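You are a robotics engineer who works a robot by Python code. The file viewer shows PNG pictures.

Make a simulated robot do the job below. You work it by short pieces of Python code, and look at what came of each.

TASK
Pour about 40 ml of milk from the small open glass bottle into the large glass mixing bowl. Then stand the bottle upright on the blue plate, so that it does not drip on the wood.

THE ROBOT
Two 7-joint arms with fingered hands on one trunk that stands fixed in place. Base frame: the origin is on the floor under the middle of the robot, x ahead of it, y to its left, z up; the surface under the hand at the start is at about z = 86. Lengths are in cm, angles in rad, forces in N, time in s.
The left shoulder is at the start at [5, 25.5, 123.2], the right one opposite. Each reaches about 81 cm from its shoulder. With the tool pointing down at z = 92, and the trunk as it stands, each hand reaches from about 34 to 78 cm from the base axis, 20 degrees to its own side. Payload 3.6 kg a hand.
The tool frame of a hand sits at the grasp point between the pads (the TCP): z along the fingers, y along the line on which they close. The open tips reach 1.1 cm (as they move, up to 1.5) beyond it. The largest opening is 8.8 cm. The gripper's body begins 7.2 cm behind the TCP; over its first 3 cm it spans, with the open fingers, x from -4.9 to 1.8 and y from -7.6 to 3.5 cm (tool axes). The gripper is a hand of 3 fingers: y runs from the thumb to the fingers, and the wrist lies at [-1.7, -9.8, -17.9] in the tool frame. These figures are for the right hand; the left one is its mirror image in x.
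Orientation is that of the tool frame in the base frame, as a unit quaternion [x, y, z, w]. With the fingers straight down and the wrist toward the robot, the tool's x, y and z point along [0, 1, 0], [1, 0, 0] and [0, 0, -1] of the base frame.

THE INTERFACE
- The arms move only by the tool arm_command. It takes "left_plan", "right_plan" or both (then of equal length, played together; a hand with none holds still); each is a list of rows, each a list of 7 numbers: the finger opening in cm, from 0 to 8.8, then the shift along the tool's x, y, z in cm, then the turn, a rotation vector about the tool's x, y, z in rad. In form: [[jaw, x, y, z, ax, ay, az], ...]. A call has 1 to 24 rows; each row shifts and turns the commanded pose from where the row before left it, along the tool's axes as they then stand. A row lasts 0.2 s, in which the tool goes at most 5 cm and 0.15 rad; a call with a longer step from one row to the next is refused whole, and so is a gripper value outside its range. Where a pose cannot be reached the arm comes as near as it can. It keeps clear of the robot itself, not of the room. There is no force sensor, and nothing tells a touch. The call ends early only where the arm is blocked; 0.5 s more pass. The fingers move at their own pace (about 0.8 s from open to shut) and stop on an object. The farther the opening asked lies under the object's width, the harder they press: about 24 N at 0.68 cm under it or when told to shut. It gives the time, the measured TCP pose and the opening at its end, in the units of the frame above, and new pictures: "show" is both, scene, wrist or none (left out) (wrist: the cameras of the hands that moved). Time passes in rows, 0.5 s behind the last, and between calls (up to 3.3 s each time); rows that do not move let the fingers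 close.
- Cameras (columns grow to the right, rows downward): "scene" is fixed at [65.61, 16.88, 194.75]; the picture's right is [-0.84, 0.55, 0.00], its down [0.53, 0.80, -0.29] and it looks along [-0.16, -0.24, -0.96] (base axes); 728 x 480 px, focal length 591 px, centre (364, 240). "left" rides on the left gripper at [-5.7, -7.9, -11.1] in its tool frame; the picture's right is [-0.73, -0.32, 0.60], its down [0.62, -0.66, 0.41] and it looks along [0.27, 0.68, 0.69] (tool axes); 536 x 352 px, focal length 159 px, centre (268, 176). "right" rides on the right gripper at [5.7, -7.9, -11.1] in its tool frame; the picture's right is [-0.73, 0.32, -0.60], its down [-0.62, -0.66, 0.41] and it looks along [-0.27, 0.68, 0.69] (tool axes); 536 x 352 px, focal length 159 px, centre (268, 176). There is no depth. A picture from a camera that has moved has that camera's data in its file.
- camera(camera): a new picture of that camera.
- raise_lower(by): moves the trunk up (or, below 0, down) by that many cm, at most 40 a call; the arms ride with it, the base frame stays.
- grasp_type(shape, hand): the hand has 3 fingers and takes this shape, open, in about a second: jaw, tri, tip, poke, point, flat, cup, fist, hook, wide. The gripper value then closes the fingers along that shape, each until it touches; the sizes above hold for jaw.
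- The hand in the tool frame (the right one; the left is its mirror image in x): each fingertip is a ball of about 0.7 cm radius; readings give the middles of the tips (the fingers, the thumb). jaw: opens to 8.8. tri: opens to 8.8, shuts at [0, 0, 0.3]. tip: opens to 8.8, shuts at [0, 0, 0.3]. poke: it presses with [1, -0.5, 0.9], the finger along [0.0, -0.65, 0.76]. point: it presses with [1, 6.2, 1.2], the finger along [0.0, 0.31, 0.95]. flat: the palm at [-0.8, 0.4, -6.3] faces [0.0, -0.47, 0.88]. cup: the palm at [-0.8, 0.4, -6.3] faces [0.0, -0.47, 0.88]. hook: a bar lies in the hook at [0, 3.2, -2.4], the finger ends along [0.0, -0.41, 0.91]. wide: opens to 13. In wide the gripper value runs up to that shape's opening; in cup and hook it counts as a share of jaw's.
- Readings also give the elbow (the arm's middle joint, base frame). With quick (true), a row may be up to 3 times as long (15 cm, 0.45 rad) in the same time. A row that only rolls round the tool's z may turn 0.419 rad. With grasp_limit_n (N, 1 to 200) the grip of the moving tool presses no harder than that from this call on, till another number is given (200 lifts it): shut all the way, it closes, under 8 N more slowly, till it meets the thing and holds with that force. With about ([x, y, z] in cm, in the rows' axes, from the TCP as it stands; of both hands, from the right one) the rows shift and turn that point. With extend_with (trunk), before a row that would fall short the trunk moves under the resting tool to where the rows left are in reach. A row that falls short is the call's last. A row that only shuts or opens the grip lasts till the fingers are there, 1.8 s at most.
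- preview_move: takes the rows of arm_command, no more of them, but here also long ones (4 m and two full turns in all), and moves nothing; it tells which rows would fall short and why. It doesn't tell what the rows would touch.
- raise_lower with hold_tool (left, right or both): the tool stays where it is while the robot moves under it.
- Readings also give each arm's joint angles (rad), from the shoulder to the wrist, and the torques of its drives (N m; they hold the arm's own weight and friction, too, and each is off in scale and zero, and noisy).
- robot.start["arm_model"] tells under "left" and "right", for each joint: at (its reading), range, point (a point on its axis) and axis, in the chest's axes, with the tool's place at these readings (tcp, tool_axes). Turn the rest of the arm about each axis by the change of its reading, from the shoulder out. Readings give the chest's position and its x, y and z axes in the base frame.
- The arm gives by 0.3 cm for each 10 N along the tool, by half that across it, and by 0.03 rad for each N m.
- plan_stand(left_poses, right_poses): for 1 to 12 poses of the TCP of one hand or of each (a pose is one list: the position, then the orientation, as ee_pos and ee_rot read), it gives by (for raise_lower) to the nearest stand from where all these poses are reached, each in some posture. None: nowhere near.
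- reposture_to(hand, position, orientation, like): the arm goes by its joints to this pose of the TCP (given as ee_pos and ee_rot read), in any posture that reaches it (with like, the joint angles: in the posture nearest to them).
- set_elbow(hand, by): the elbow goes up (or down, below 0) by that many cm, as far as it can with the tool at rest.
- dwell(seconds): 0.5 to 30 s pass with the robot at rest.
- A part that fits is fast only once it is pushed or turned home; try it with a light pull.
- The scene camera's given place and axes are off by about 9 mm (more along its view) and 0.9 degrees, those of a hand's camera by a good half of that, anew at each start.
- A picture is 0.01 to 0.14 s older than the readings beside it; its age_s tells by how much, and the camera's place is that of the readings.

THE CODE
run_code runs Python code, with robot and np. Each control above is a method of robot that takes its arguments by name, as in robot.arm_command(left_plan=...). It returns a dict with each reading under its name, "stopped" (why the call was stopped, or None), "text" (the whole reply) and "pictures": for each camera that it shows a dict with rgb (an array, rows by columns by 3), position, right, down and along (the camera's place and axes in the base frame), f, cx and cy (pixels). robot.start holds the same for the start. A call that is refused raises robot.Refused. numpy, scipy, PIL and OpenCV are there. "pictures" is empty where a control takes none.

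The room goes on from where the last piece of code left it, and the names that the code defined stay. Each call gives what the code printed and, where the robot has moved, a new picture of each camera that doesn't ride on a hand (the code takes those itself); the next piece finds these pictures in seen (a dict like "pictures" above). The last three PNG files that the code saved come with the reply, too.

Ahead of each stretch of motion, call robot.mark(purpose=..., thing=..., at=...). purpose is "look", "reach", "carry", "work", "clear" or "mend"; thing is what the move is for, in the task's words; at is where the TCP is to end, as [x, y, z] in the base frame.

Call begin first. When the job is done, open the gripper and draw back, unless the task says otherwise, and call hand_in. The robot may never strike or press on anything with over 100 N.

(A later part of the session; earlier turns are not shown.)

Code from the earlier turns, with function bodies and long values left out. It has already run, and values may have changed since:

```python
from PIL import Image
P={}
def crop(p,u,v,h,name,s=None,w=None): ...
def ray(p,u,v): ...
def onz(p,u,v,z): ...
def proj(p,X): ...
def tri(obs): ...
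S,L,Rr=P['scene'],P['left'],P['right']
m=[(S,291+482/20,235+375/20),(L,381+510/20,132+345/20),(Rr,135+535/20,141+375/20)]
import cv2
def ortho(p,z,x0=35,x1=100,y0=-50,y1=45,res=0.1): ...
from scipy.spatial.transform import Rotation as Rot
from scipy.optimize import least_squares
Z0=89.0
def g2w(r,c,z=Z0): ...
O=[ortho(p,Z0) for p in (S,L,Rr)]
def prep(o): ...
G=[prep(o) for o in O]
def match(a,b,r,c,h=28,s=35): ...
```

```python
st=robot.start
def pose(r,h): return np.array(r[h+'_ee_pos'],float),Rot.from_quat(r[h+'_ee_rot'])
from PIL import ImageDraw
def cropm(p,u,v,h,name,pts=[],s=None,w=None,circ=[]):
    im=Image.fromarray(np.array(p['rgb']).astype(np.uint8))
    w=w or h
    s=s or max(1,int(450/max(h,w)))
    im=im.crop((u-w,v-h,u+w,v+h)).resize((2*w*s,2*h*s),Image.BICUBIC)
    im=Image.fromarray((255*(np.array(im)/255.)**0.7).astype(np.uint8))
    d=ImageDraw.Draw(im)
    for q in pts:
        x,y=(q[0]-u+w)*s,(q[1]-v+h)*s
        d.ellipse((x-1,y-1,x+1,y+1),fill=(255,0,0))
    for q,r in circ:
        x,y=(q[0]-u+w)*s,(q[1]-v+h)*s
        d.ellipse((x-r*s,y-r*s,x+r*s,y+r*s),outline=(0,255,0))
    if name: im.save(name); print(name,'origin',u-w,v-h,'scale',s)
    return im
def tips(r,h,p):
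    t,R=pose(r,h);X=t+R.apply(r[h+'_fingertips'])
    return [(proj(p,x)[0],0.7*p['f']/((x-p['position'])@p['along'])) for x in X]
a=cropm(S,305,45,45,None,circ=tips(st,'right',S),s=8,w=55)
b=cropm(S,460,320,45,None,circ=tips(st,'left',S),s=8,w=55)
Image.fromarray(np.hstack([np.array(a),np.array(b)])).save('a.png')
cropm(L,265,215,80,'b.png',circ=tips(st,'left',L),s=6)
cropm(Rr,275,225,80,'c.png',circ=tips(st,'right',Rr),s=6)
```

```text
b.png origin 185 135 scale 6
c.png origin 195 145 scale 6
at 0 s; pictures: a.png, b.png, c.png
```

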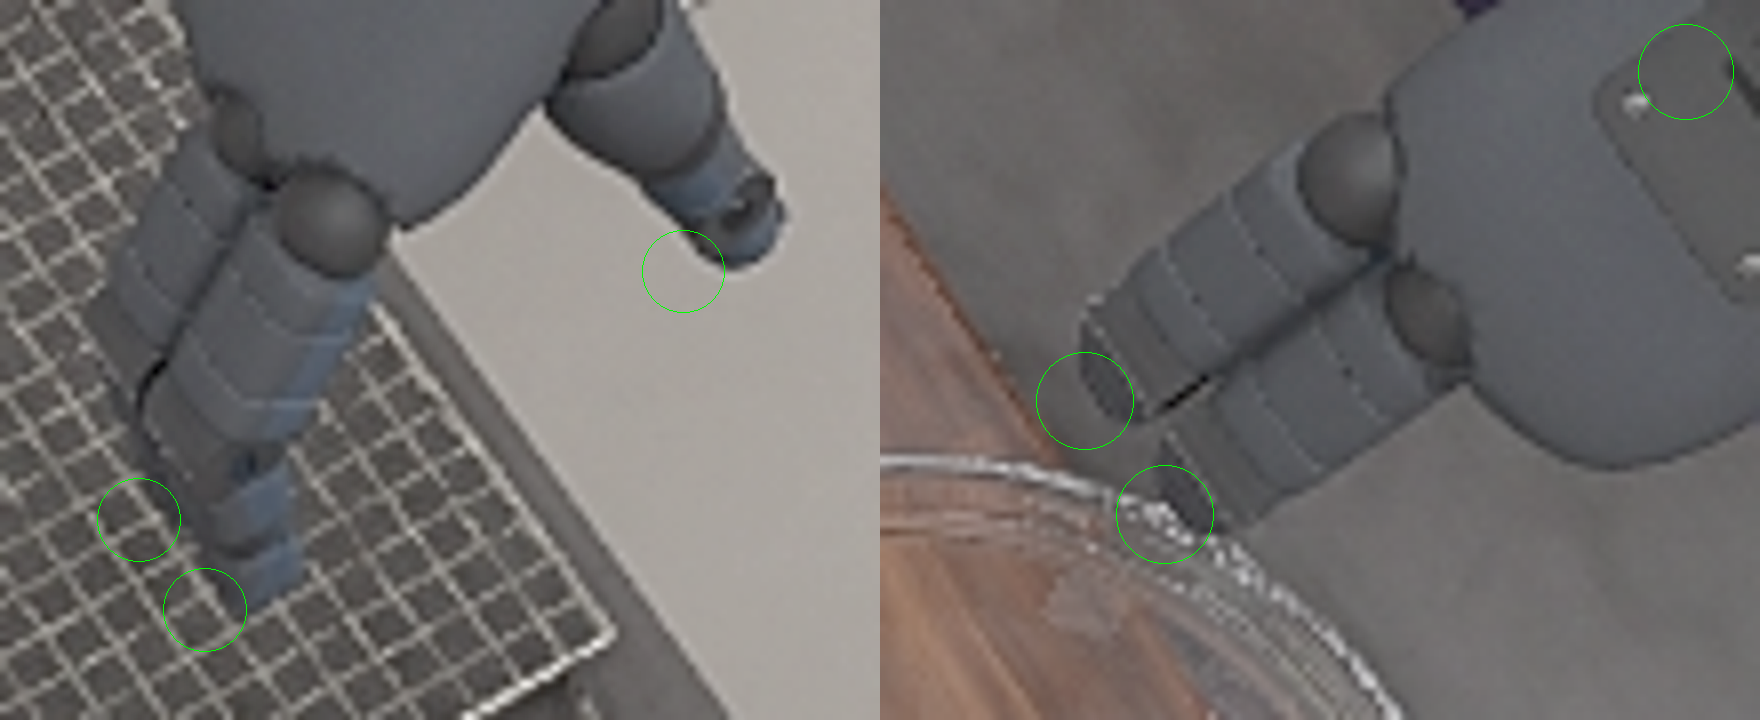

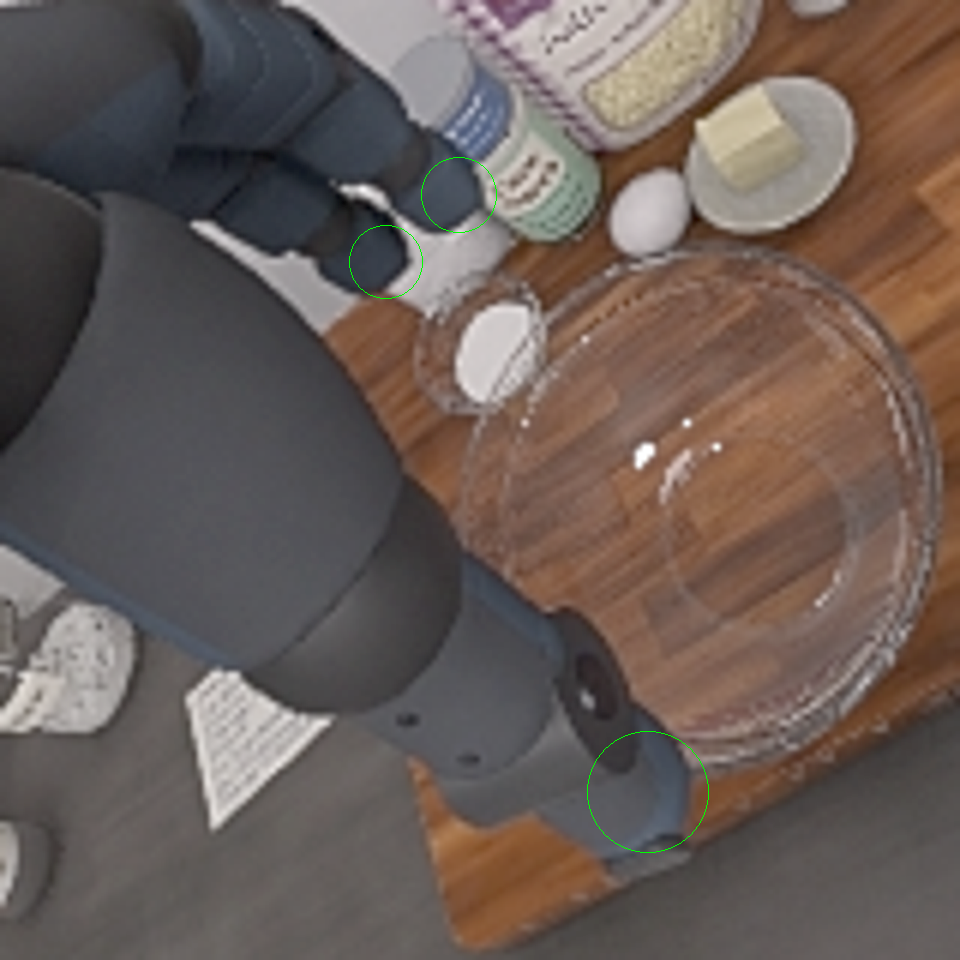

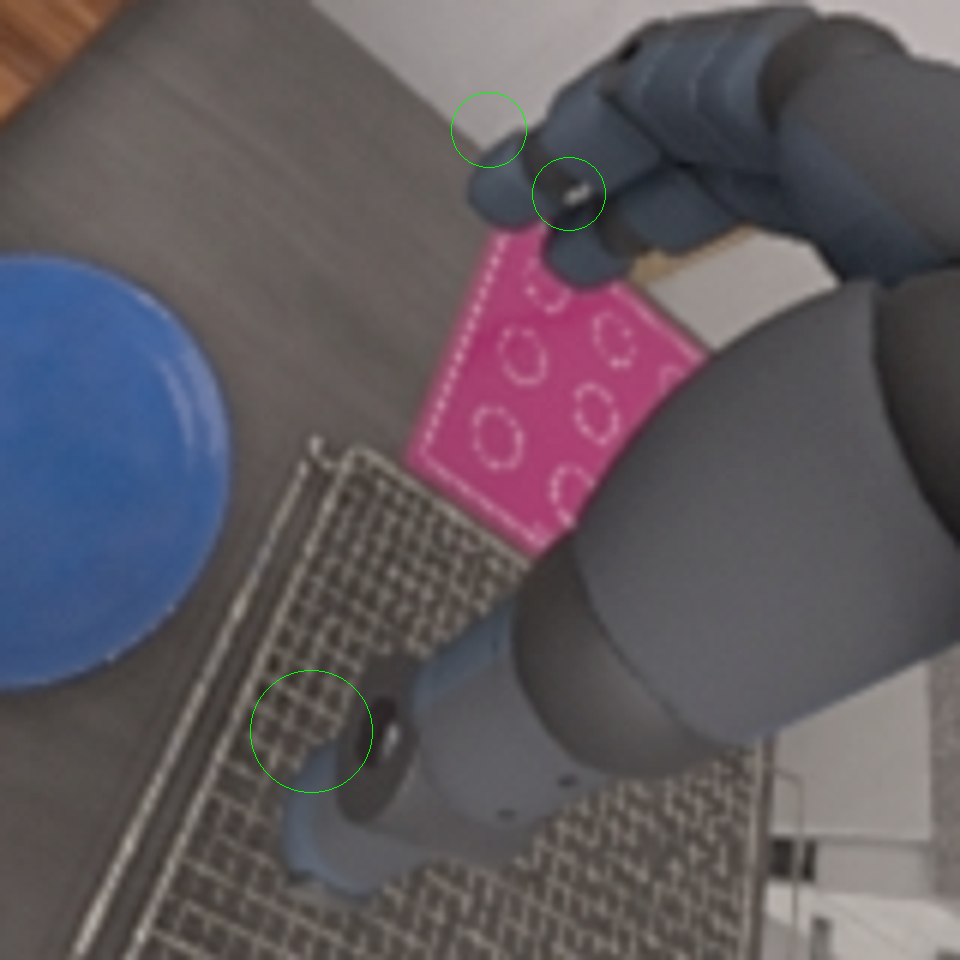

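```python
def corr(p,x):
    # x: dpos(3) in cam axes, drot(3) in cam axes
    M=np.stack([p['right'],p['down'],p['along']],1).astype(float)
    M=Rot.from_matrix(M).as_matrix()
    q=dict(p); q['position']=np.array(p['position'])+M@x[:3]
    M2=M@Rot.from_rotvec(x[3:6]).as_matrix()
    q['right'],q['down'],q['along']=M2[:,0],M2[:,1],M2[:,2]
    return q
obs=[]
for (r,c) in [(310,430),(350,425),(385,425),(415,410),(450,400),(480,395),(490,440),(480,500),(300,500),(260,480),(210,500),(240,560),(180,570),(330,560)]:
    a=match(G[0],G[1],r,c);b=match(G[0],G[2],r,c)
    uv=[proj(S,g2w(r,c))[0],proj(L,g2w(r+a[0],c+a[1]))[0],proj(Rr,g2w(r+b[0],c+b[1]))[0]]
    obs.append((uv,a[3]))
def tipw(h,i):
    t,R=pose(st,h);return t+R.apply(st[h+'_fingertips'][i])
def near(p,h,uv):
    return min([tipw(h,i) for i in range(3)],key=lambda X:np.linalg.norm(proj(p,X)[0]-uv))
known=[]
for ci,p,h,o,s,lst,sg in [(1,L,'left',(185,135),6,[((459,195),(445,192)),((386,262),(370,258)),((648,792),(628,800))],1.5),
  (2,Rr,'right',(195,145),6,[((489,130),(505,187)),((569,194),(583,250)),((311,731),(345,825))],1.5),
  (0,S,'right',(250,0),8,[((683,271),(735,228)),((205,610),(258,567))],1.0),
  (0,S,'left',(405,275),8,[((204,401),(255,360)),((284,514),(335,475))],1.5)]:
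    for a,b in lst:
        known.append((ci,near(p,h,np.array(o)+np.array(a)/s),np.array(o)+np.array(b)/s,sg))
free=[[(0,291+482/20,235+375/20),(1,381+510/20,132+345/20),(2,135+535/20,141+375/20)]]
# plate rim fit handled later
def res(x):
    C=[corr(p,x[6*i:6*i+6]) for i,p in enumerate((S,L,Rr))]
    zb=x[18];r=[]
    for uv,cx in obs:
        X=[onz(C[i],*uv[i],zb) for i in range(3)]
        sy=0.05 if cx>0.006 else 0.2
        for i in (1,2):
            d=X[i]-X[0]; r+=[d[0]/0.04,d[1]/sy]
    for ci,X,uv,sg in known: r+=list((proj(C[ci],X)[0]-uv)/sg)
    for k,f in enumerate(free):
        X=x[19+3*k:22+3*k]
        for ci,u,v in f: r+=list((proj(C[ci],X)[0]-[u,v])/0.5)
    r+=list(x[0:3]/np.array([0.6,0.6,1.0]))+list(x[3:6]/0.009)
    for i in (1,2): r+=list(x[6*i:6*i+3]/0.4)+list(x[6*i+3:6*i+6]/0.006)
    return np.array(r)
x0=np.r_[np.zeros(18),89,58.6,-10,96]
sol=least_squares(res,x0)
np.set_printoptions(suppress=True,precision=3,linewidth=160)
print(sol.x[:18].reshape(3,6),sol.x[18:],sol.cost)
print(np.sqrt(np.diag(np.linalg.inv(sol.jac.T@sol.jac))))
print(sol.fun.round(1))
CX={n:sol.x[6*i:6*i+6] for i,n in enumerate(['scene','left','right'])}
Sc,Lc,Rc=corr(S,CX['scene']),corr(L,CX['left']),corr(Rr,CX['right'])
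```

```text
[[-0.402 -0.066 -0.039 -0.01  -0.005 -0.004]
 [ 0.157  0.032 -0.07   0.005  0.007 -0.007]
 [-0.32  -1.074 -0.087 -0.001  0.003  0.006]] [89.828 59.208 -9.837 96.421] 14.848431394792186
[0.307 0.364 0.266 0.004 0.004 0.002 0.097 0.114 0.144 0.003 0.003 0.003 0.094 0.116 0.133 0.003 0.003 0.003 0.355 0.146 0.111 0.327]
[-0.4 -0.1 -0.3  0.6  0.4  0.3  0.2  0.9  0.4 -0.3  0.4 -0.3  0.6  0.1  0.9  0.  -0.   0.2  0.3 -0.8 -0.2  0.3 -0.3 -0.3 -0.5 -0.1 -0.4 -0.6  0.5  0.4 -0.
  0.1  0.2 -0.1  0.1  0.3 -0.3  0.8 -1.1 -0.5 -0.1 -0.1  0.5  0.1  0.2  0.1 -0.2  0.2 -0.6  0.1 -0.2  0.8  0.2 -0.6  0.2 -0.7 -0.   0.6  0.2  0.6 -0.5 -0.9
 -0.2 -0.1 -0.  -0.2 -0.4 -0.6  0.4 -0.7 -0.  -0.7 -0.  -0.  -0.1 -0.2  0.  -0.6 -0.6  0.4  0.2  0.  -0.7 -0.1 -0.  -1.1 -0.6 -0.4  0.4  0.1 -0.2  0.8  1.1
 -1.2 -0.8 -2.7 -0.2 -0.1  0.5  1. ]
at 0 s; pictures: none, as the robot has not moved
```

```python
def fitcirc(ol,z0):
    def r(x):
        o=[]
        for p,pts in ol:
            for u,v in pts:
                X=onz(p,u,v,x[2]); o.append(np.hypot(*(X[:2]-x[:2]))-x[3])
        return np.array(o)
    X=np.array([onz(ol[0][0],u,v,z0) for u,v in ol[0][1]]).mean(0)
    s=least_squares(r,[X[0],X[1],z0,5]); return s.x.round(2),np.abs(s.fun).max().round(2)
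def cv(o,s,l): return [(o[0]+a/s,o[1]+b/s) for a,b in l]
print('bowl rim',fitcirc([(Sc,cv((330,325),6,[(480,45),(42,490),(925,500),(170,185),(800,190),(790,830),(200,835)])),
 (Lc,cv((250,165),9,[(490,103),(820,470),(480,878),(110,490),(700,190),(720,760),(300,150)])),
 (Rc,cv((0,0),8,[(845,550),(400,742),(100,712),(700,690),(700,300),(250,40)]))],100))
print('bowl base',fitcirc([(Sc,cv((330,325),6,[(455,313),(630,490),(460,671),(285,490),(575,625),(345,352)])),
 (Lc,cv((250,165),9,[(412,500),(690,530),(650,632),(440,620),(620,410),(430,435)])),
 (Rc,cv((0,0),8,[(230,523),(435,579),(100,525),(330,545)]))],90))
print('mouth',fitcirc([(Sc,cv((291,235),20,[(485,555),(680,380),(285,390),(610,215),(350,225)])),
 (Lc,cv((381,132),20,[(490,475),(310,360),(712,325),(520,215),(650,430),(370,450)])),
 (Rc,cv((135,141),20,[(550,497),(360,355),(710,400),(520,245),(440,468),(660,475)]))],96))
# plate edge by colour
def edge(p,seed):
    a=np.array(p['rgb']).astype(int); m=((a[...,2]-a[...,0])>35).astype(np.uint8)
    n,lab=cv2.connectedComponents(m); m=(lab==lab[seed[1],seed[0]]).astype(np.uint8)
    c=max(cv2.findContours(m,cv2.RETR_EXTERNAL,cv2.CHAIN_APPROX_NONE)[0],key=len)
    c=cv2.convexHull(c)[:,0]+0.5
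    return [q for q in c if q[0]<a.shape[1]-2]
print('plate',fitcirc([(Sc,edge(S,(290,184))),(Lc,edge(L,(500,130))),(Rc,edge(Rr,(196,223)))],88))
print('mat',tri([(Sc,73,207),(Lc,420,45)]), tri([(Sc,187,142),(Lc,517,55.5),(Rc,195+408/6,145+463/6)]))
th=np.linspace(0,2*np.pi,60)
def ring(c,z,r): return np.stack([c[0]+r*np.cos(th),c[1]+r*np.sin(th),np.full_like(th,z)],1)
B=np.array([59.2,-9.84])
rings=np.vstack([ring(B,89.85,2.3),ring(B,93.8,2.5),ring(B,96.4,1.7)])
ims=[cropm(p,u,v,20,None,pts=proj(p,rings),s=15) for p,u,v in [(Sc,316,260),(Lc,406,157),(Rc,160,166)]]
Image.fromarray(np.hstack([np.array(i) for i in ims])).save('a.png')
```

```text
bowl rim (array([59.95, 19.84, 99.87, 11.31]), np.float64(0.33))
bowl base (array([60.06, 19.96, 90.14,  4.94]), np.float64(0.39))
mouth (array([59.2 , -9.84, 96.54,  1.72]), np.float64(0.04))
plate (array([ 55.39, -26.86,  87.88,  10.02]), np.float64(0.19))
mat (array([ 93.2 , -46.76,  85.59]), [array([-0. , -0.4]), array([-0.3,  0.2])]) (array([ 67.84, -46.76,  85.67]), [array([ 0.1, -0.5]), array([-0.3,  0.6]), array([ 0.2, -0.2])])
at 0 s; pictures: a.png
```

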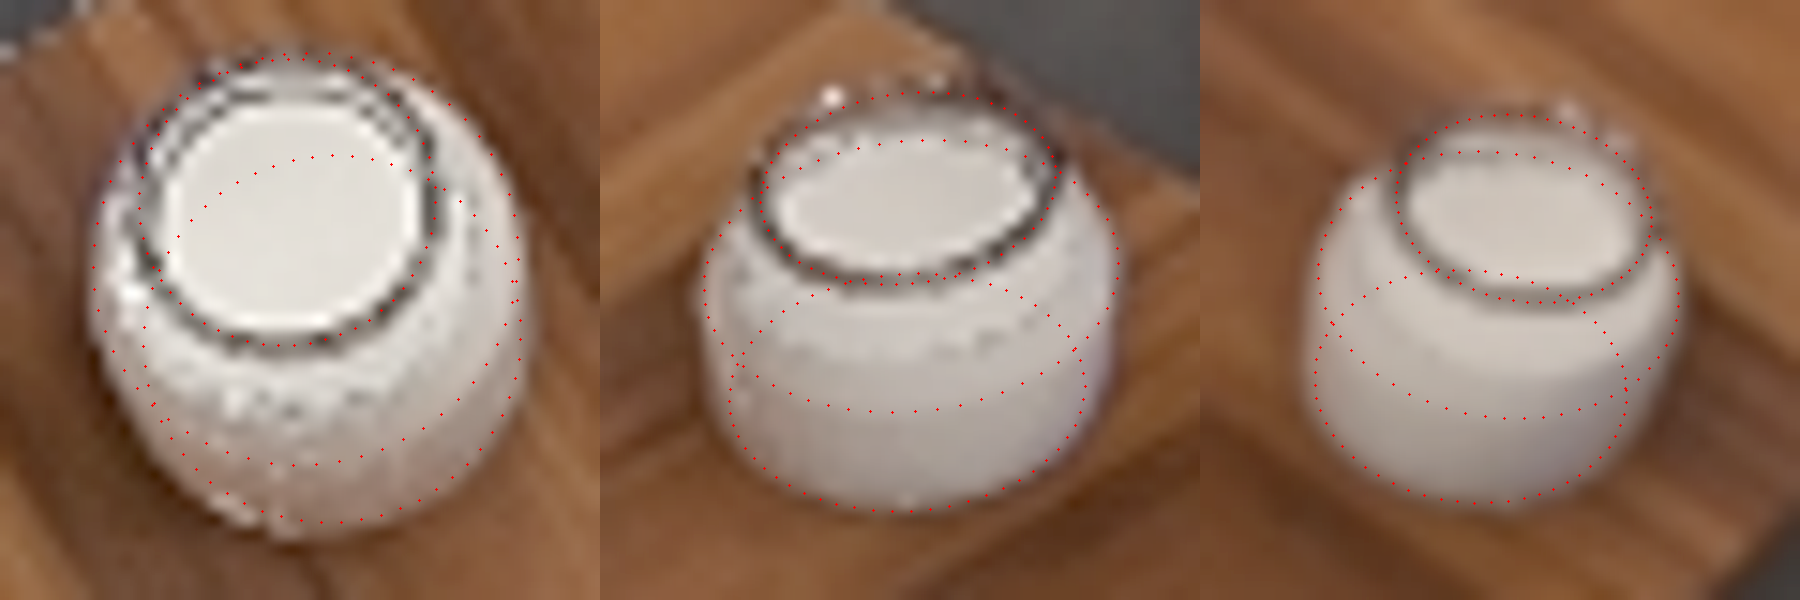

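```python
up=np.array([0,0,1.])
def hv(az): return np.array([np.cos(np.radians(az)),np.sin(np.radians(az)),0])
def Rg(az,p):
    a=hv(az);p=np.radians(p)
    z=np.cos(p)*a-np.sin(p)*up; x=np.sin(p)*a+np.cos(p)*up
    return Rot.from_matrix(np.stack([x,np.cross(z,x),z],1))
def tilt(daz,deg): return Rot.from_rotvec(np.cross(up,hv(daz))*np.radians(deg))
def rows_from(p0,R0,poses,jaws):
    rows=[]
    for (p,R),j in zip(poses,jaws):
        rows.append([float(j)]+list(map(float,R0.inv().apply(p-p0)))+list(map(float,(R0.inv()*R).as_rotvec())))
        p0,R0=p,R
    return rows
AM=st['arm_model']['right']
cp=np.array(st['chest position']);CA=np.array(st['chest axes']).T
def fk(q):
    T=np.eye(4);pts=[]
    for i in range(7):
        p=np.array(AM['point'][i]);a=np.array(AM['axis'][i]);a/=np.linalg.norm(a)
        pts.append(cp+CA@(T[:3,:3]@p+T[:3,3]))
        Rm=Rot.from_rotvec(a*(q[i]-AM['at'][i])).as_matrix()
        M=np.eye(4);M[:3,:3]=Rm;M[:3,3]=p-Rm@p;T=T@M
    return cp+CA@(T[:3,:3]@np.array(AM['tcp'])+T[:3,3]),Rot.from_matrix(CA@T[:3,:3]@np.array(AM['tool_axes']).T),np.array(pts)
print(fk(AM['at'])[0],fk(AM['at'])[1].as_quat())
lo,hi=np.array(AM['range']).T
def track(q,poses,verbose=True):
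    out=[]
    for p,R in poses:
        q0=np.clip(q,lo+1e-3,hi-1e-3)
        def r(q):
            t,Rq,_=fk(q); return np.r_[(t-p),(R.inv()*Rq).as_rotvec()*30,(q-q0)*0.3]
        s=least_squares(r,q0,bounds=(lo,hi));q=s.x;out.append((q,np.linalg.norm(s.fun[:6]),fk(q)[2]))
    return out
def interp(A,B,n):
    rv=(A[1].inv()*B[1]).as_rotvec()
    return [(A[0]+(B[0]-A[0])*t,A[1]*Rot.from_rotvec(rv*t)) for t in np.linspace(0,1,n+1)[1:]]
p0,R0=pose(st,'right')
PIT=35
for azg,azp,phi in [(70,85,45),(70,70,45),(80,95,50)]:
    g=(np.array([59.2,-9.84,92.4]),Rg(azg,PIT))
    pre=(g[0]-g[1].apply([0,0,9]),g[1])
    lift=(g[0]+[0,0,10],g[1])
    d=azp+phi
    ov=(np.array([60,19.9,106])-hv(d)*5,Rg(azp,PIT))
    po=(np.array([60,19.9,104])-hv(d)*6,tilt(d,80)*Rg(azp,PIT))
    pl=(np.array([55.4,-26.9,89]),Rg(azg-10,PIT))
    key=[pre,g,lift,ov,po,ov,(pl[0]+[0,0,10],pl[1]),pl]
    q=np.array(AM['at']);A=(p0,R0)
    print('---',azg,azp,phi)
    for k in key:
        o=track(q,interp(A,k,6));q=o[-1][0];A=k
        print(q.round(2),round(o[-1][1],2),'elbow',o[-1][2][3].round(0),'wrist',o[-1][2][5].round(0))
    print(robot.preview_move(right_plan=rows_from(p0,R0,key,[8.8]*8))['text'])
```

```text
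[ 45.795 -27.32  125.054] [0.707 0.707 0.001 0.001]
--- 70 85 45
[ 0.49  0.62 -0.51  1.85  0.6  -0.78  1.34] 0.0 elbow [ 18. -42. 100.] wrist [ 42. -28. 106.]
[ 0.53  0.39 -0.6   1.62  0.42 -0.69  1.34] 0.0 elbow [ 20. -36.  98.] wrist [ 45. -21. 101.]
[ 0.65  0.41 -0.56  1.81  0.47 -0.97  1.4 ] 0.0 elbow [ 23. -37. 100.] wrist [ 45. -21. 111.]
[ 1.06 -0.19 -0.77  1.05  0.48 -0.79  1.25] 0.0 elbow [ 31. -18. 108.] wrist [ 52.   1. 115.]
[ 1.15 -0.23 -1.3   1.03 -0.43 -0.95  1.16] 0.0 elbow [ 32. -16. 110.] wrist [ 45.  10. 110.]
[ 1.06 -0.19 -0.77  1.05  0.48 -0.79  1.25] 0.0 elbow [ 31. -18. 108.] wrist [ 52.   1. 115.]
[ 0.31  0.75 -0.27  1.94  0.62 -0.79  1.39] 0.0 elbow [ 13. -46. 101.] wrist [ 39. -36. 108.]
[ 0.23  0.67 -0.35  1.72  0.57 -0.52  1.29] 0.0 elbow [ 11. -44.  99.] wrist [ 39. -36.  98.]
every row is in reach
right fingertips at the last pose, as now bent (base frame): [[60.0, -28.6, 89.7], [59.5, -29.6, 88.1], [50.8, -24.1, 89.0]]
--- 70 70 45
[ 0.49  0.62 -0.51  1.85  0.6  -0.78  1.34] 0.0 elbow [ 18. -42. 100.] wrist [ 42. -28. 106.]
[ 0.53  0.39 -0.6   1.62  0.42 -0.69  1.34] 0.0 elbow [ 20. -36.  98.] wrist [ 45. -21. 101.]
[ 0.65  0.41 -0.56  1.81  0.47 -0.97  1.4 ] 0.0 elbow [ 23. -37. 100.] wrist [ 45. -21. 111.]
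[ 0.95 -0.24 -0.76  1.22  0.03 -0.97  1.62] 0.0 elbow [ 29. -16. 106.] wrist [ 48.   4. 115.]
[ 1.16 -0.36 -1.33  0.9  -0.48 -1.23  1.24] 0.0 elbow [ 30. -12. 111.] wrist [ 43.  14. 110.]
[ 0.95 -0.24 -0.75  1.22  0.03 -0.97  1.62] 0.0 elbow [ 29. -16. 106.] wrist [ 48.   4. 115.]
[ 0.32  0.78 -0.3   1.94  0.62 -0.77  1.43] 0.0 elbow [ 13. -47. 102.] wrist [ 39. -36. 108.]
[ 0.24  0.69 -0.38  1.72  0.56 -0.51  1.34] 0.0 elbow [ 12. -45.  99.] wrist [ 39. -36.  98.]
every row is in reach
right fingertips at the last pose, as now bent (base frame): [[60.0, -28.6, 89.7], [59.5, -29.6, 88.1], [50.8, -24.1, 89.0]]
--- 80 95 50
[ 0.58  0.63 -0.52  1.69  0.98 -0.73  0.95] 0.0 elbow [ 20. -43. 102.] wrist [ 46. -31. 106.]
[ 0.58  0.42 -0.6   1.53  0.79 -0.65  0.98] 0.0 elbow [ 21. -37.  99.] wrist [ 47. -24. 101.]
[ 0.7   0.45 -0.55  1.72  0.76 -0.91  1.13] 0.0 elbow [ 24. -38. 101.] wrist [ 47. -24. 111.]
[ 1.17 -0.24 -0.72  0.78  0.86 -0.72  0.83] 0.01 elbow [ 33. -16. 111.] wrist [ 56.   1. 115.]
[ 0.99 -0.22 -1.    1.01 -0.58 -0.51  0.98] 0.0 elbow [ 30. -16. 106.] wrist [ 48.   6. 108.]
[ 1.16 -0.25 -0.67  0.78  0.82 -0.74  0.8 ] 0.0 elbow [ 32. -16. 111.] wrist [ 56.   1. 115.]
[ 0.33  0.69 -0.17  1.84  0.95 -0.83  0.96] 0.0 elbow [ 14. -45. 100.] wrist [ 41. -38. 108.]
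[ 0.26  0.62 -0.25  1.61  1.05 -0.59  0.71] 0.0 elbow [ 12. -43.  98.] wrist [ 41. -38.  98.]
every row is in reach
right fingertips at the last pose, as now bent (base frame): [[60.3, -27.7, 89.7], [59.9, -28.8, 88.1], [50.4, -24.9, 89.0]]
at 0 s; pictures: scene
```

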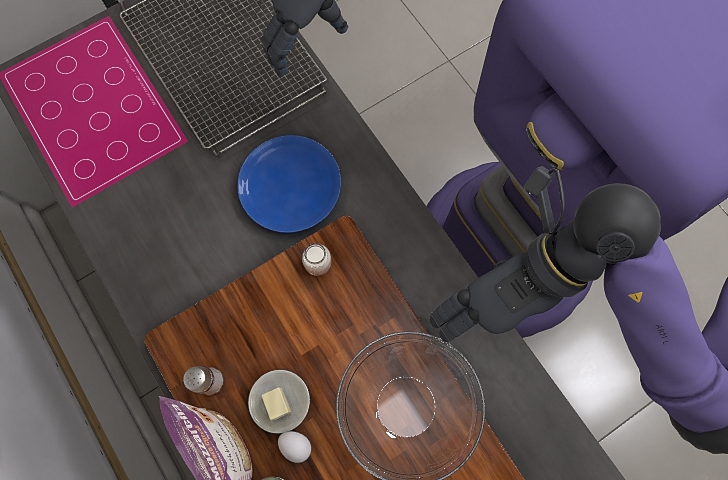

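```python
cmd=[p0.copy(),R0]
log=[]
def ease(n):
    t=np.linspace(0,1,n+1)[1:]; return 0.5-0.5*np.cos(np.pi*t)
def seg(A,B,ts):
    rv=(A[1].inv()*B[1]).as_rotvec()
    return [(A[0]+(B[0]-A[0])*t,A[1]*Rot.from_rotvec(rv*t)) for t in ts]
def go(poses,jaw,show='both',**kw):
    global cmd,last
    jaws=jaw if hasattr(jaw,'__len__') else [jaw]*len(poses)
    rows=rows_from(cmd[0],cmd[1],poses,jaws)
    r=robot.arm_command(right_plan=rows,show=show,**kw)
    cmd=[poses[-1][0].copy(),poses[-1][1]]; last=r; log.append(r)
    t,R=pose(r,'right')
    print('t',r['time'],'stopped',r['stopped'],'pos',t,'err',(t-cmd[0]).round(2),'roterr',np.degrees((R*cmd[1].inv()).as_rotvec()).round(2),'w',r['right_width'],'q',r['right_joint angles'])
    return r
def pic(r,c): return corr(r['pictures'][c],CX[c])
def save(p,name,s=2):
    im=Image.fromarray(np.array(p['rgb']).astype(np.uint8)); im.resize((im.width*s,im.height*s),Image.LANCZOS).save(name)
AZG=70
g=(np.array([59.2,-9.84,92.4]),Rg(AZG,PIT))
pre=(g[0]-g[1].apply([0,0,7]),g[1])
# curved path that ends along the fingers' direction
ts=ease(14)
c1=pre[0]-g[1].apply([0,0,8])
path=[((1-t)**2*p0+2*t*(1-t)*c1+t*t*pre[0],R) for t,(_,R) in zip(ts,seg((p0,R0),pre,ts))]
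robot.mark(purpose='reach',thing='small open glass bottle',at=g[0].tolist())
r=go(path,8.8)
print(r['text'])
r_pre=r
Rp=pic(r,'right'); save(Rp,'a.png')
u,v=proj(Rp,[59.2,-9.84,93.2])[0].astype(int)
cropm(Rp,u,v,45,'b.png',pts=proj(Rp,rings))
```

```text
t 3.9 stopped None pos [ 57.01 -15.05  96.56] err [-0.23  0.18  0.14] roterr [-0.18 -0.   -0.22] w 8.75 q [0.572, 0.67, -0.681, 1.84, 0.504, -0.721, 1.531]
time: 3.9
left_ee_pos: [48.49, 13.7, 126.61]
left_ee_rot: [0.707, 0.708, 0.0, -0.001]
left_width: 8.78
left_shape: jaw
left_fingertips: [[-0.98, 5.1, 0.26], [0.98, 5.08, 0.29], [-0.05, -5.07, 0.11]]
left_joint angles: [1.719, 0.476, -0.913, 1.84, 1.133, -2.019, 1.091]
left_joint torques: [13.18, 0.39, 4.9, -0.15, -0.41, 0.38, 0.09]
left_elbow: [33.5, 37.56, 127.09]
right_ee_pos: [57.01, -15.05, 96.56]
right_ee_rot: [0.728, 0.508, 0.378, -0.263]
right_width: 8.75
right_shape: jaw
right_fingertips: [[1.01, 5.12, 0.28], [-1.04, 5.18, 0.2], [0.01, -5.12, 0.03]]
right_joint angles: [0.572, 0.67, -0.681, 1.84, 0.504, -0.721, 1.531]
right_joint torques: [10.81, 5.96, 6.95, 3.99, -0.31, 0.68, -0.01]
right_elbow: [18.99, -43.54, 101.53]
right joints allow a turn about the tool's z of: [2.443, -6.109]
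trunk travel left (down, up): [-37.5, 38.2]
chest position: [3.32, -0.04, 123.03]
chest axes: [[0.9967, 0.0, -0.081], [0.0, 1.0, 0.0003], [0.081, -0.0003, 0.9967]]
b.png origin 190 182 scale 10
at 4 s; pictures: scene, a.png, b.png
```

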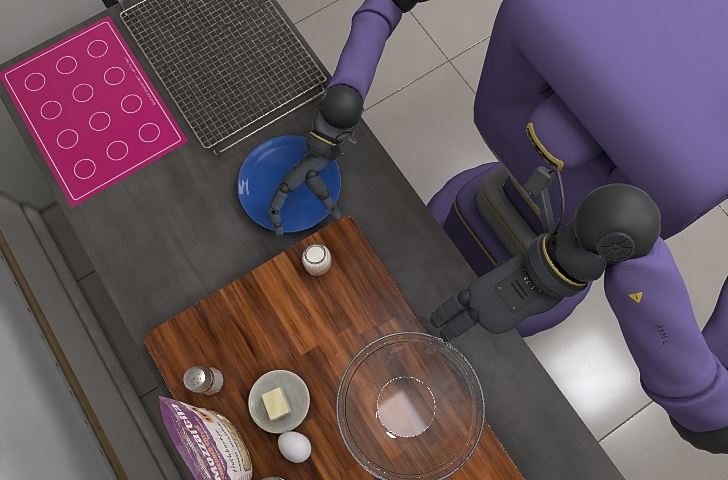

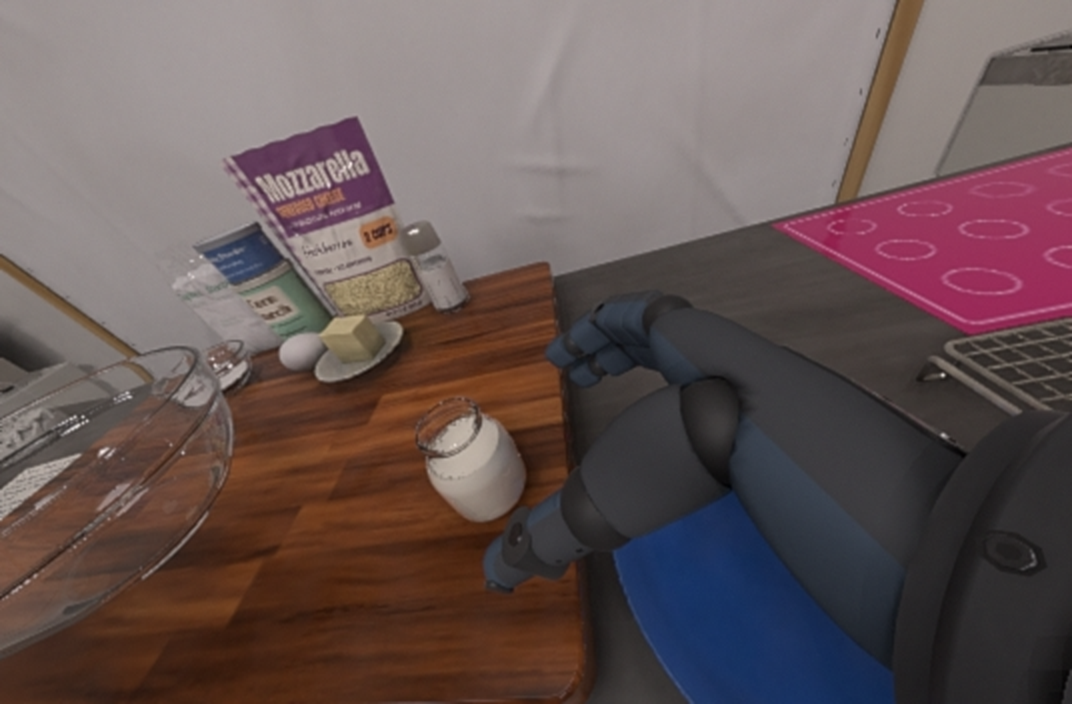

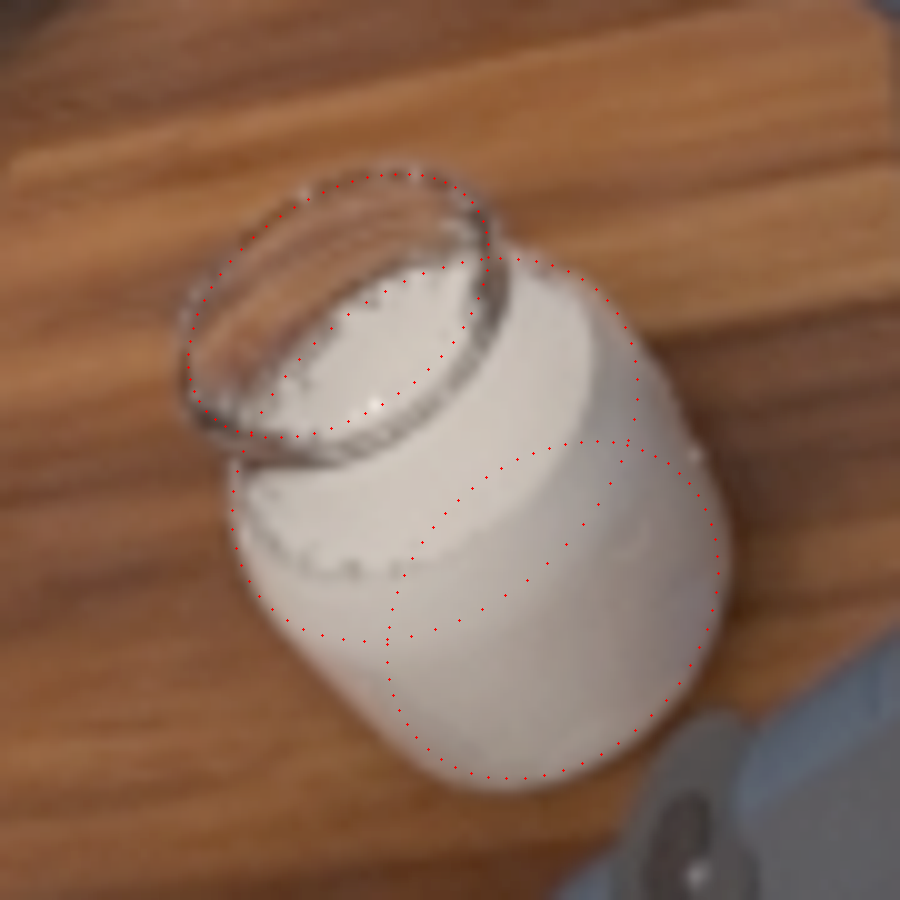

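```python
R2=r_pre['pictures']['right']; S2=seen['scene']
Z0=89.83
def g2w(r,c,z=None): return np.array([100-0.1*r,45-0.1*c,Z0 if z is None else z])
Oc=[ortho(p,Z0) for p in (Sc,Rp)]
Gc=[prep(o) for o in Oc]
obs2=[]
for (r_,c_) in [(300,420),(335,418),(370,415),(400,405),(435,395),(465,385),(470,440),(465,480),(430,470),(290,500),(240,560),(200,520),(380,470),(320,570)]:
    a=match(Gc[0],Gc[1],r_,c_,h=22,s=12)
    print(r_,c_,None if a is None else np.round(a,3))
    if a is not None and a[2]>0.85: obs2.append((proj(Sc,g2w(r_,c_))[0],proj(Rp,g2w(r_+a[0],c_+a[1]))[0],a[3]))
Image.fromarray(np.hstack([o[40:560,300:680] for o in Oc])).resize((1520,1040),Image.BICUBIC).save('a.png')
cropm(Rp,235,230,40,'b.png',s=12)
```

```text
300 420 [1.195 2.273 0.918 0.019 0.027]
335 418 [1.099 1.913 0.99  0.014 0.036]
370 415 [0.915 1.945 0.99  0.009 0.055]
400 405 [0.713 1.893 0.976 0.017 0.052]
435 395 [0.35  2.115 0.935 0.014 0.063]
465 385 [-0.539  2.081  0.874  0.012  0.033]
470 440 [-0.288  1.497  0.59   0.003  0.046]
465 480 [ 0.454 -0.4    0.807  0.003  0.073]
430 470 [ 0.87  -0.109  0.973  0.004  0.1  ]
290 500 [1.542 2.258 0.985 0.001 0.061]
240 560 [1.941 1.078 0.968 0.003 0.073]
200 520 [1.722 2.789 0.95  0.002 0.044]
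380 470 [ 1.103 -8.349  0.781  0.005  0.085]
320 570 [ 1.857 -1.856  0.946  0.002  0.052]
b.png origin 195 190 scale 12
at 4 s; pictures: a.png, b.png
```

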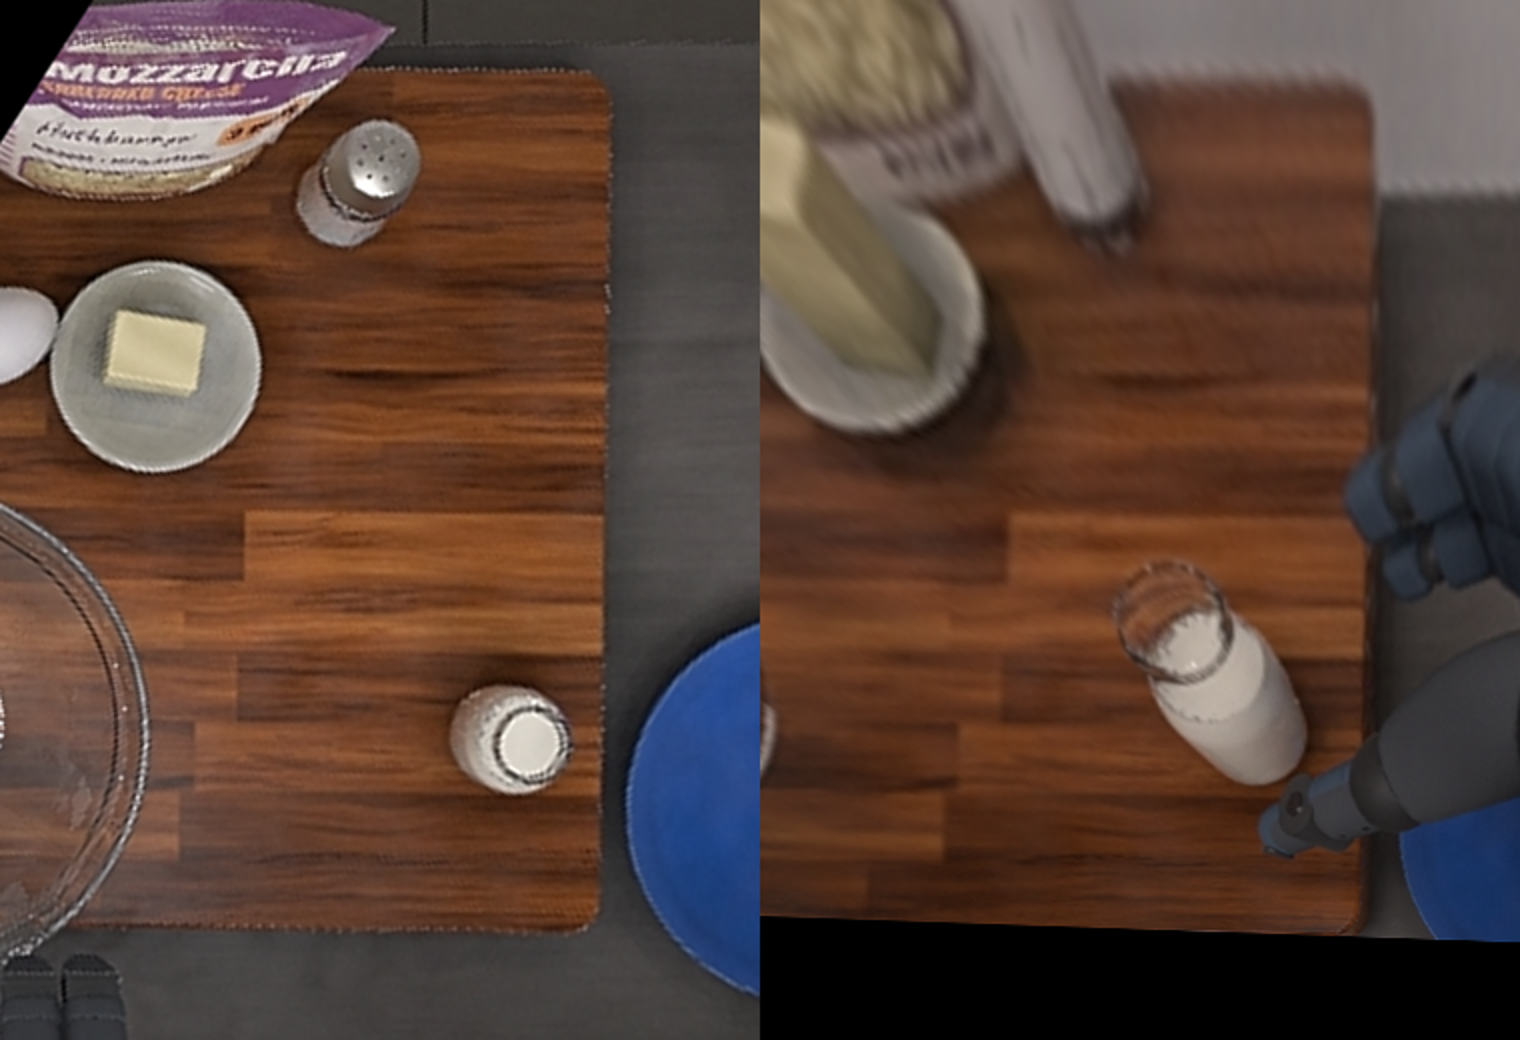

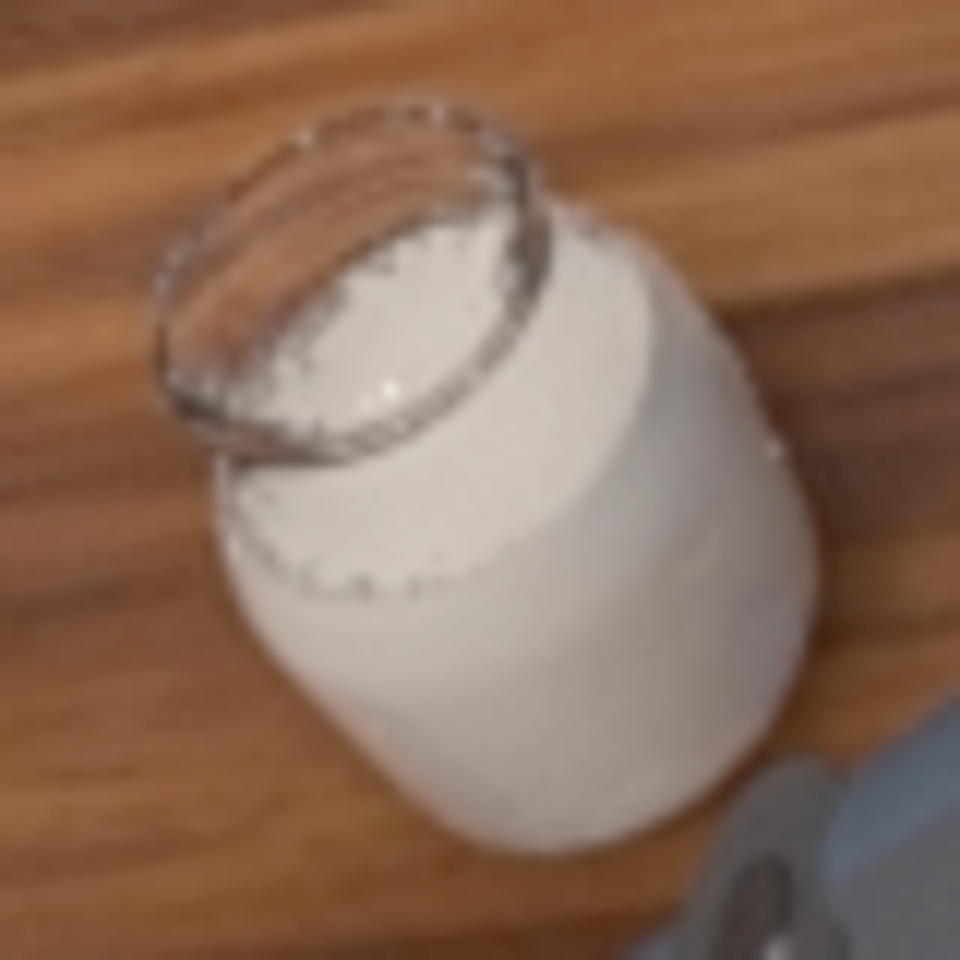

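```python
mouth_pts=[(0,cv((291,235),20,[(485,555),(680,380),(285,390),(610,215),(350,225)])),
 (1,cv((381,132),20,[(490,475),(310,360),(712,325),(520,215),(650,430),(370,450)])),
 (2,cv((135,141),20,[(550,497),(360,355),(710,400),(520,245),(440,468),(660,475)])),
 (3,cv((195,190),12,[(163,350),(190,255),(305,138),(425,110),(520,165),(530,270),(440,402),(330,442),(190,405)]))]
free=[]
def res2(x):
    r=list(res(x))
    C=[corr(p,x[6*i:6*i+6]) for i,p in enumerate((S,L,Rr))]+[corr(corr(R2,x[12:18]),x[23:29])]
    for a,b,cx in obs2:
        d=onz(C[3],*b,x[18])-onz(C[0],*a,x[18]); r+=[d[0]/0.04,d[1]/(0.05 if cx>0.006 else 0.3)]
    for ci,pts in mouth_pts:
        for u,v in pts:
            X=onz(C[ci],u,v,x[21]); r.append((np.hypot(*(X[:2]-x[19:21]))-x[22])/0.06)
    r+=list(x[23:26]/0.05)+list(x[26:29]/0.002)
    return np.array(r)
sol2=least_squares(res2,np.r_[sol.x[:19],59.2,-9.84,96.5,1.72,np.zeros(6)])
x=sol2.x
print(x[:18].reshape(3,6),x[18:],sol2.cost)
print(np.sqrt(np.diag(np.linalg.inv(sol2.jac.T@sol2.jac)))[18:23])
CX={n:x[6*i:6*i+6] for i,n in enumerate(['scene','left','right'])}
Sc,Lc,Rc=corr(S,CX['scene']),corr(L,CX['left']),corr(Rr,CX['right']);Rp=corr(corr(R2,CX['right']),x[23:29])
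B=x[19:21];ZB=x[18];ZM=x[21]
top=cv((195,190),12,[(650,310),(635,390),(580,480),(520,540),(440,585),(360,595),(280,565),(235,500),(630,260),(580,220)])
def fitzr(p,pts,c,z0=94.5):
    s=least_squares(lambda x:[np.hypot(*(onz(p,u,v,x[0])[:2]-c))-x[1] for u,v in pts],[z0,2]);return s.x,s.fun
print('milk top',fitzr(Rp,top,B))
# side view: remap to a plane through the axis, facing the camera
def sideview(p,c,zb,Rb=None,ext=4,h0=-2.5,h1=9,res=0.0125):
    Rb=Rb or Rot.identity(); o=np.array([c[0],c[1],zb]); ax=Rb.apply(up)
    n=p['position']-o; n-=ax*(n@ax); n/=np.linalg.norm(n); e=np.cross(ax,n)
    ss=np.arange(-ext,ext,res);hs=np.arange(h1,h0,-res)
    Sg,H=np.meshgrid(ss,hs); X=o+Sg.reshape(-1,1)*e+H.reshape(-1,1)*ax
    uv=proj(p,X).astype(np.float32)-0.5
    return cv2.remap(np.array(p['rgb']).astype(np.uint8),uv[:,0].reshape(H.shape),uv[:,1].reshape(H.shape),cv2.INTER_CUBIC)
Image.fromarray(np.hstack([sideview(Rp,B,ZB),sideview(Lc,B,ZB,h0=-2.5)])).save('a.png')
# silhouette by whiteness
def sil(p,c,rad,n=72,a0=0,a1=360):
    a=np.array(p['rgb']).astype(np.float32); w=a[...,2]
    out=[]
    for t in np.radians(np.linspace(a0,a1,n,endpoint=False)):
        rr=np.arange(0,rad,0.1); U=c[0]+rr*np.cos(t);V=c[1]+rr*np.sin(t)
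        val=cv2.remap(w,(U-0.5).astype(np.float32)[None],(V-0.5).astype(np.float32)[None],cv2.INTER_CUBIC)[0]
        gr=np.gradient(cv2.GaussianBlur(val[None],(0,0),4)[0]); gr[:int(rad*4)]=0
        i=np.argmin(gr); out.append((U[i],V[i]))
    return np.array(out)
sp=sil(Rp,(238,235),42,n=46,a0=-75,a1=195)
cropm(Rp,235,230,40,'b.png',s=12,pts=sp)
```

```text
[[-0.53  -0.021  0.065 -0.01  -0.004 -0.003]
 [ 0.15   0.035 -0.038  0.004  0.009 -0.006]
 [-0.346 -1.152 -0.115 -0.005  0.003  0.005]] [89.68  59.138 -9.878 96.417  1.751 -0.005 -0.028  0.021 -0.001 -0.    -0.001] 34.61055790699501
[0.158 0.096 0.066 0.14  0.013]
milk top (array([94.529,  2.098]), array([ 0.052, -0.014, -0.045,  0.   ,  0.038,  0.005, -0.045, -0.034,  0.035,  0.007]))
b.png origin 195 190 scale 12
at 4 s; pictures: a.png, b.png
```

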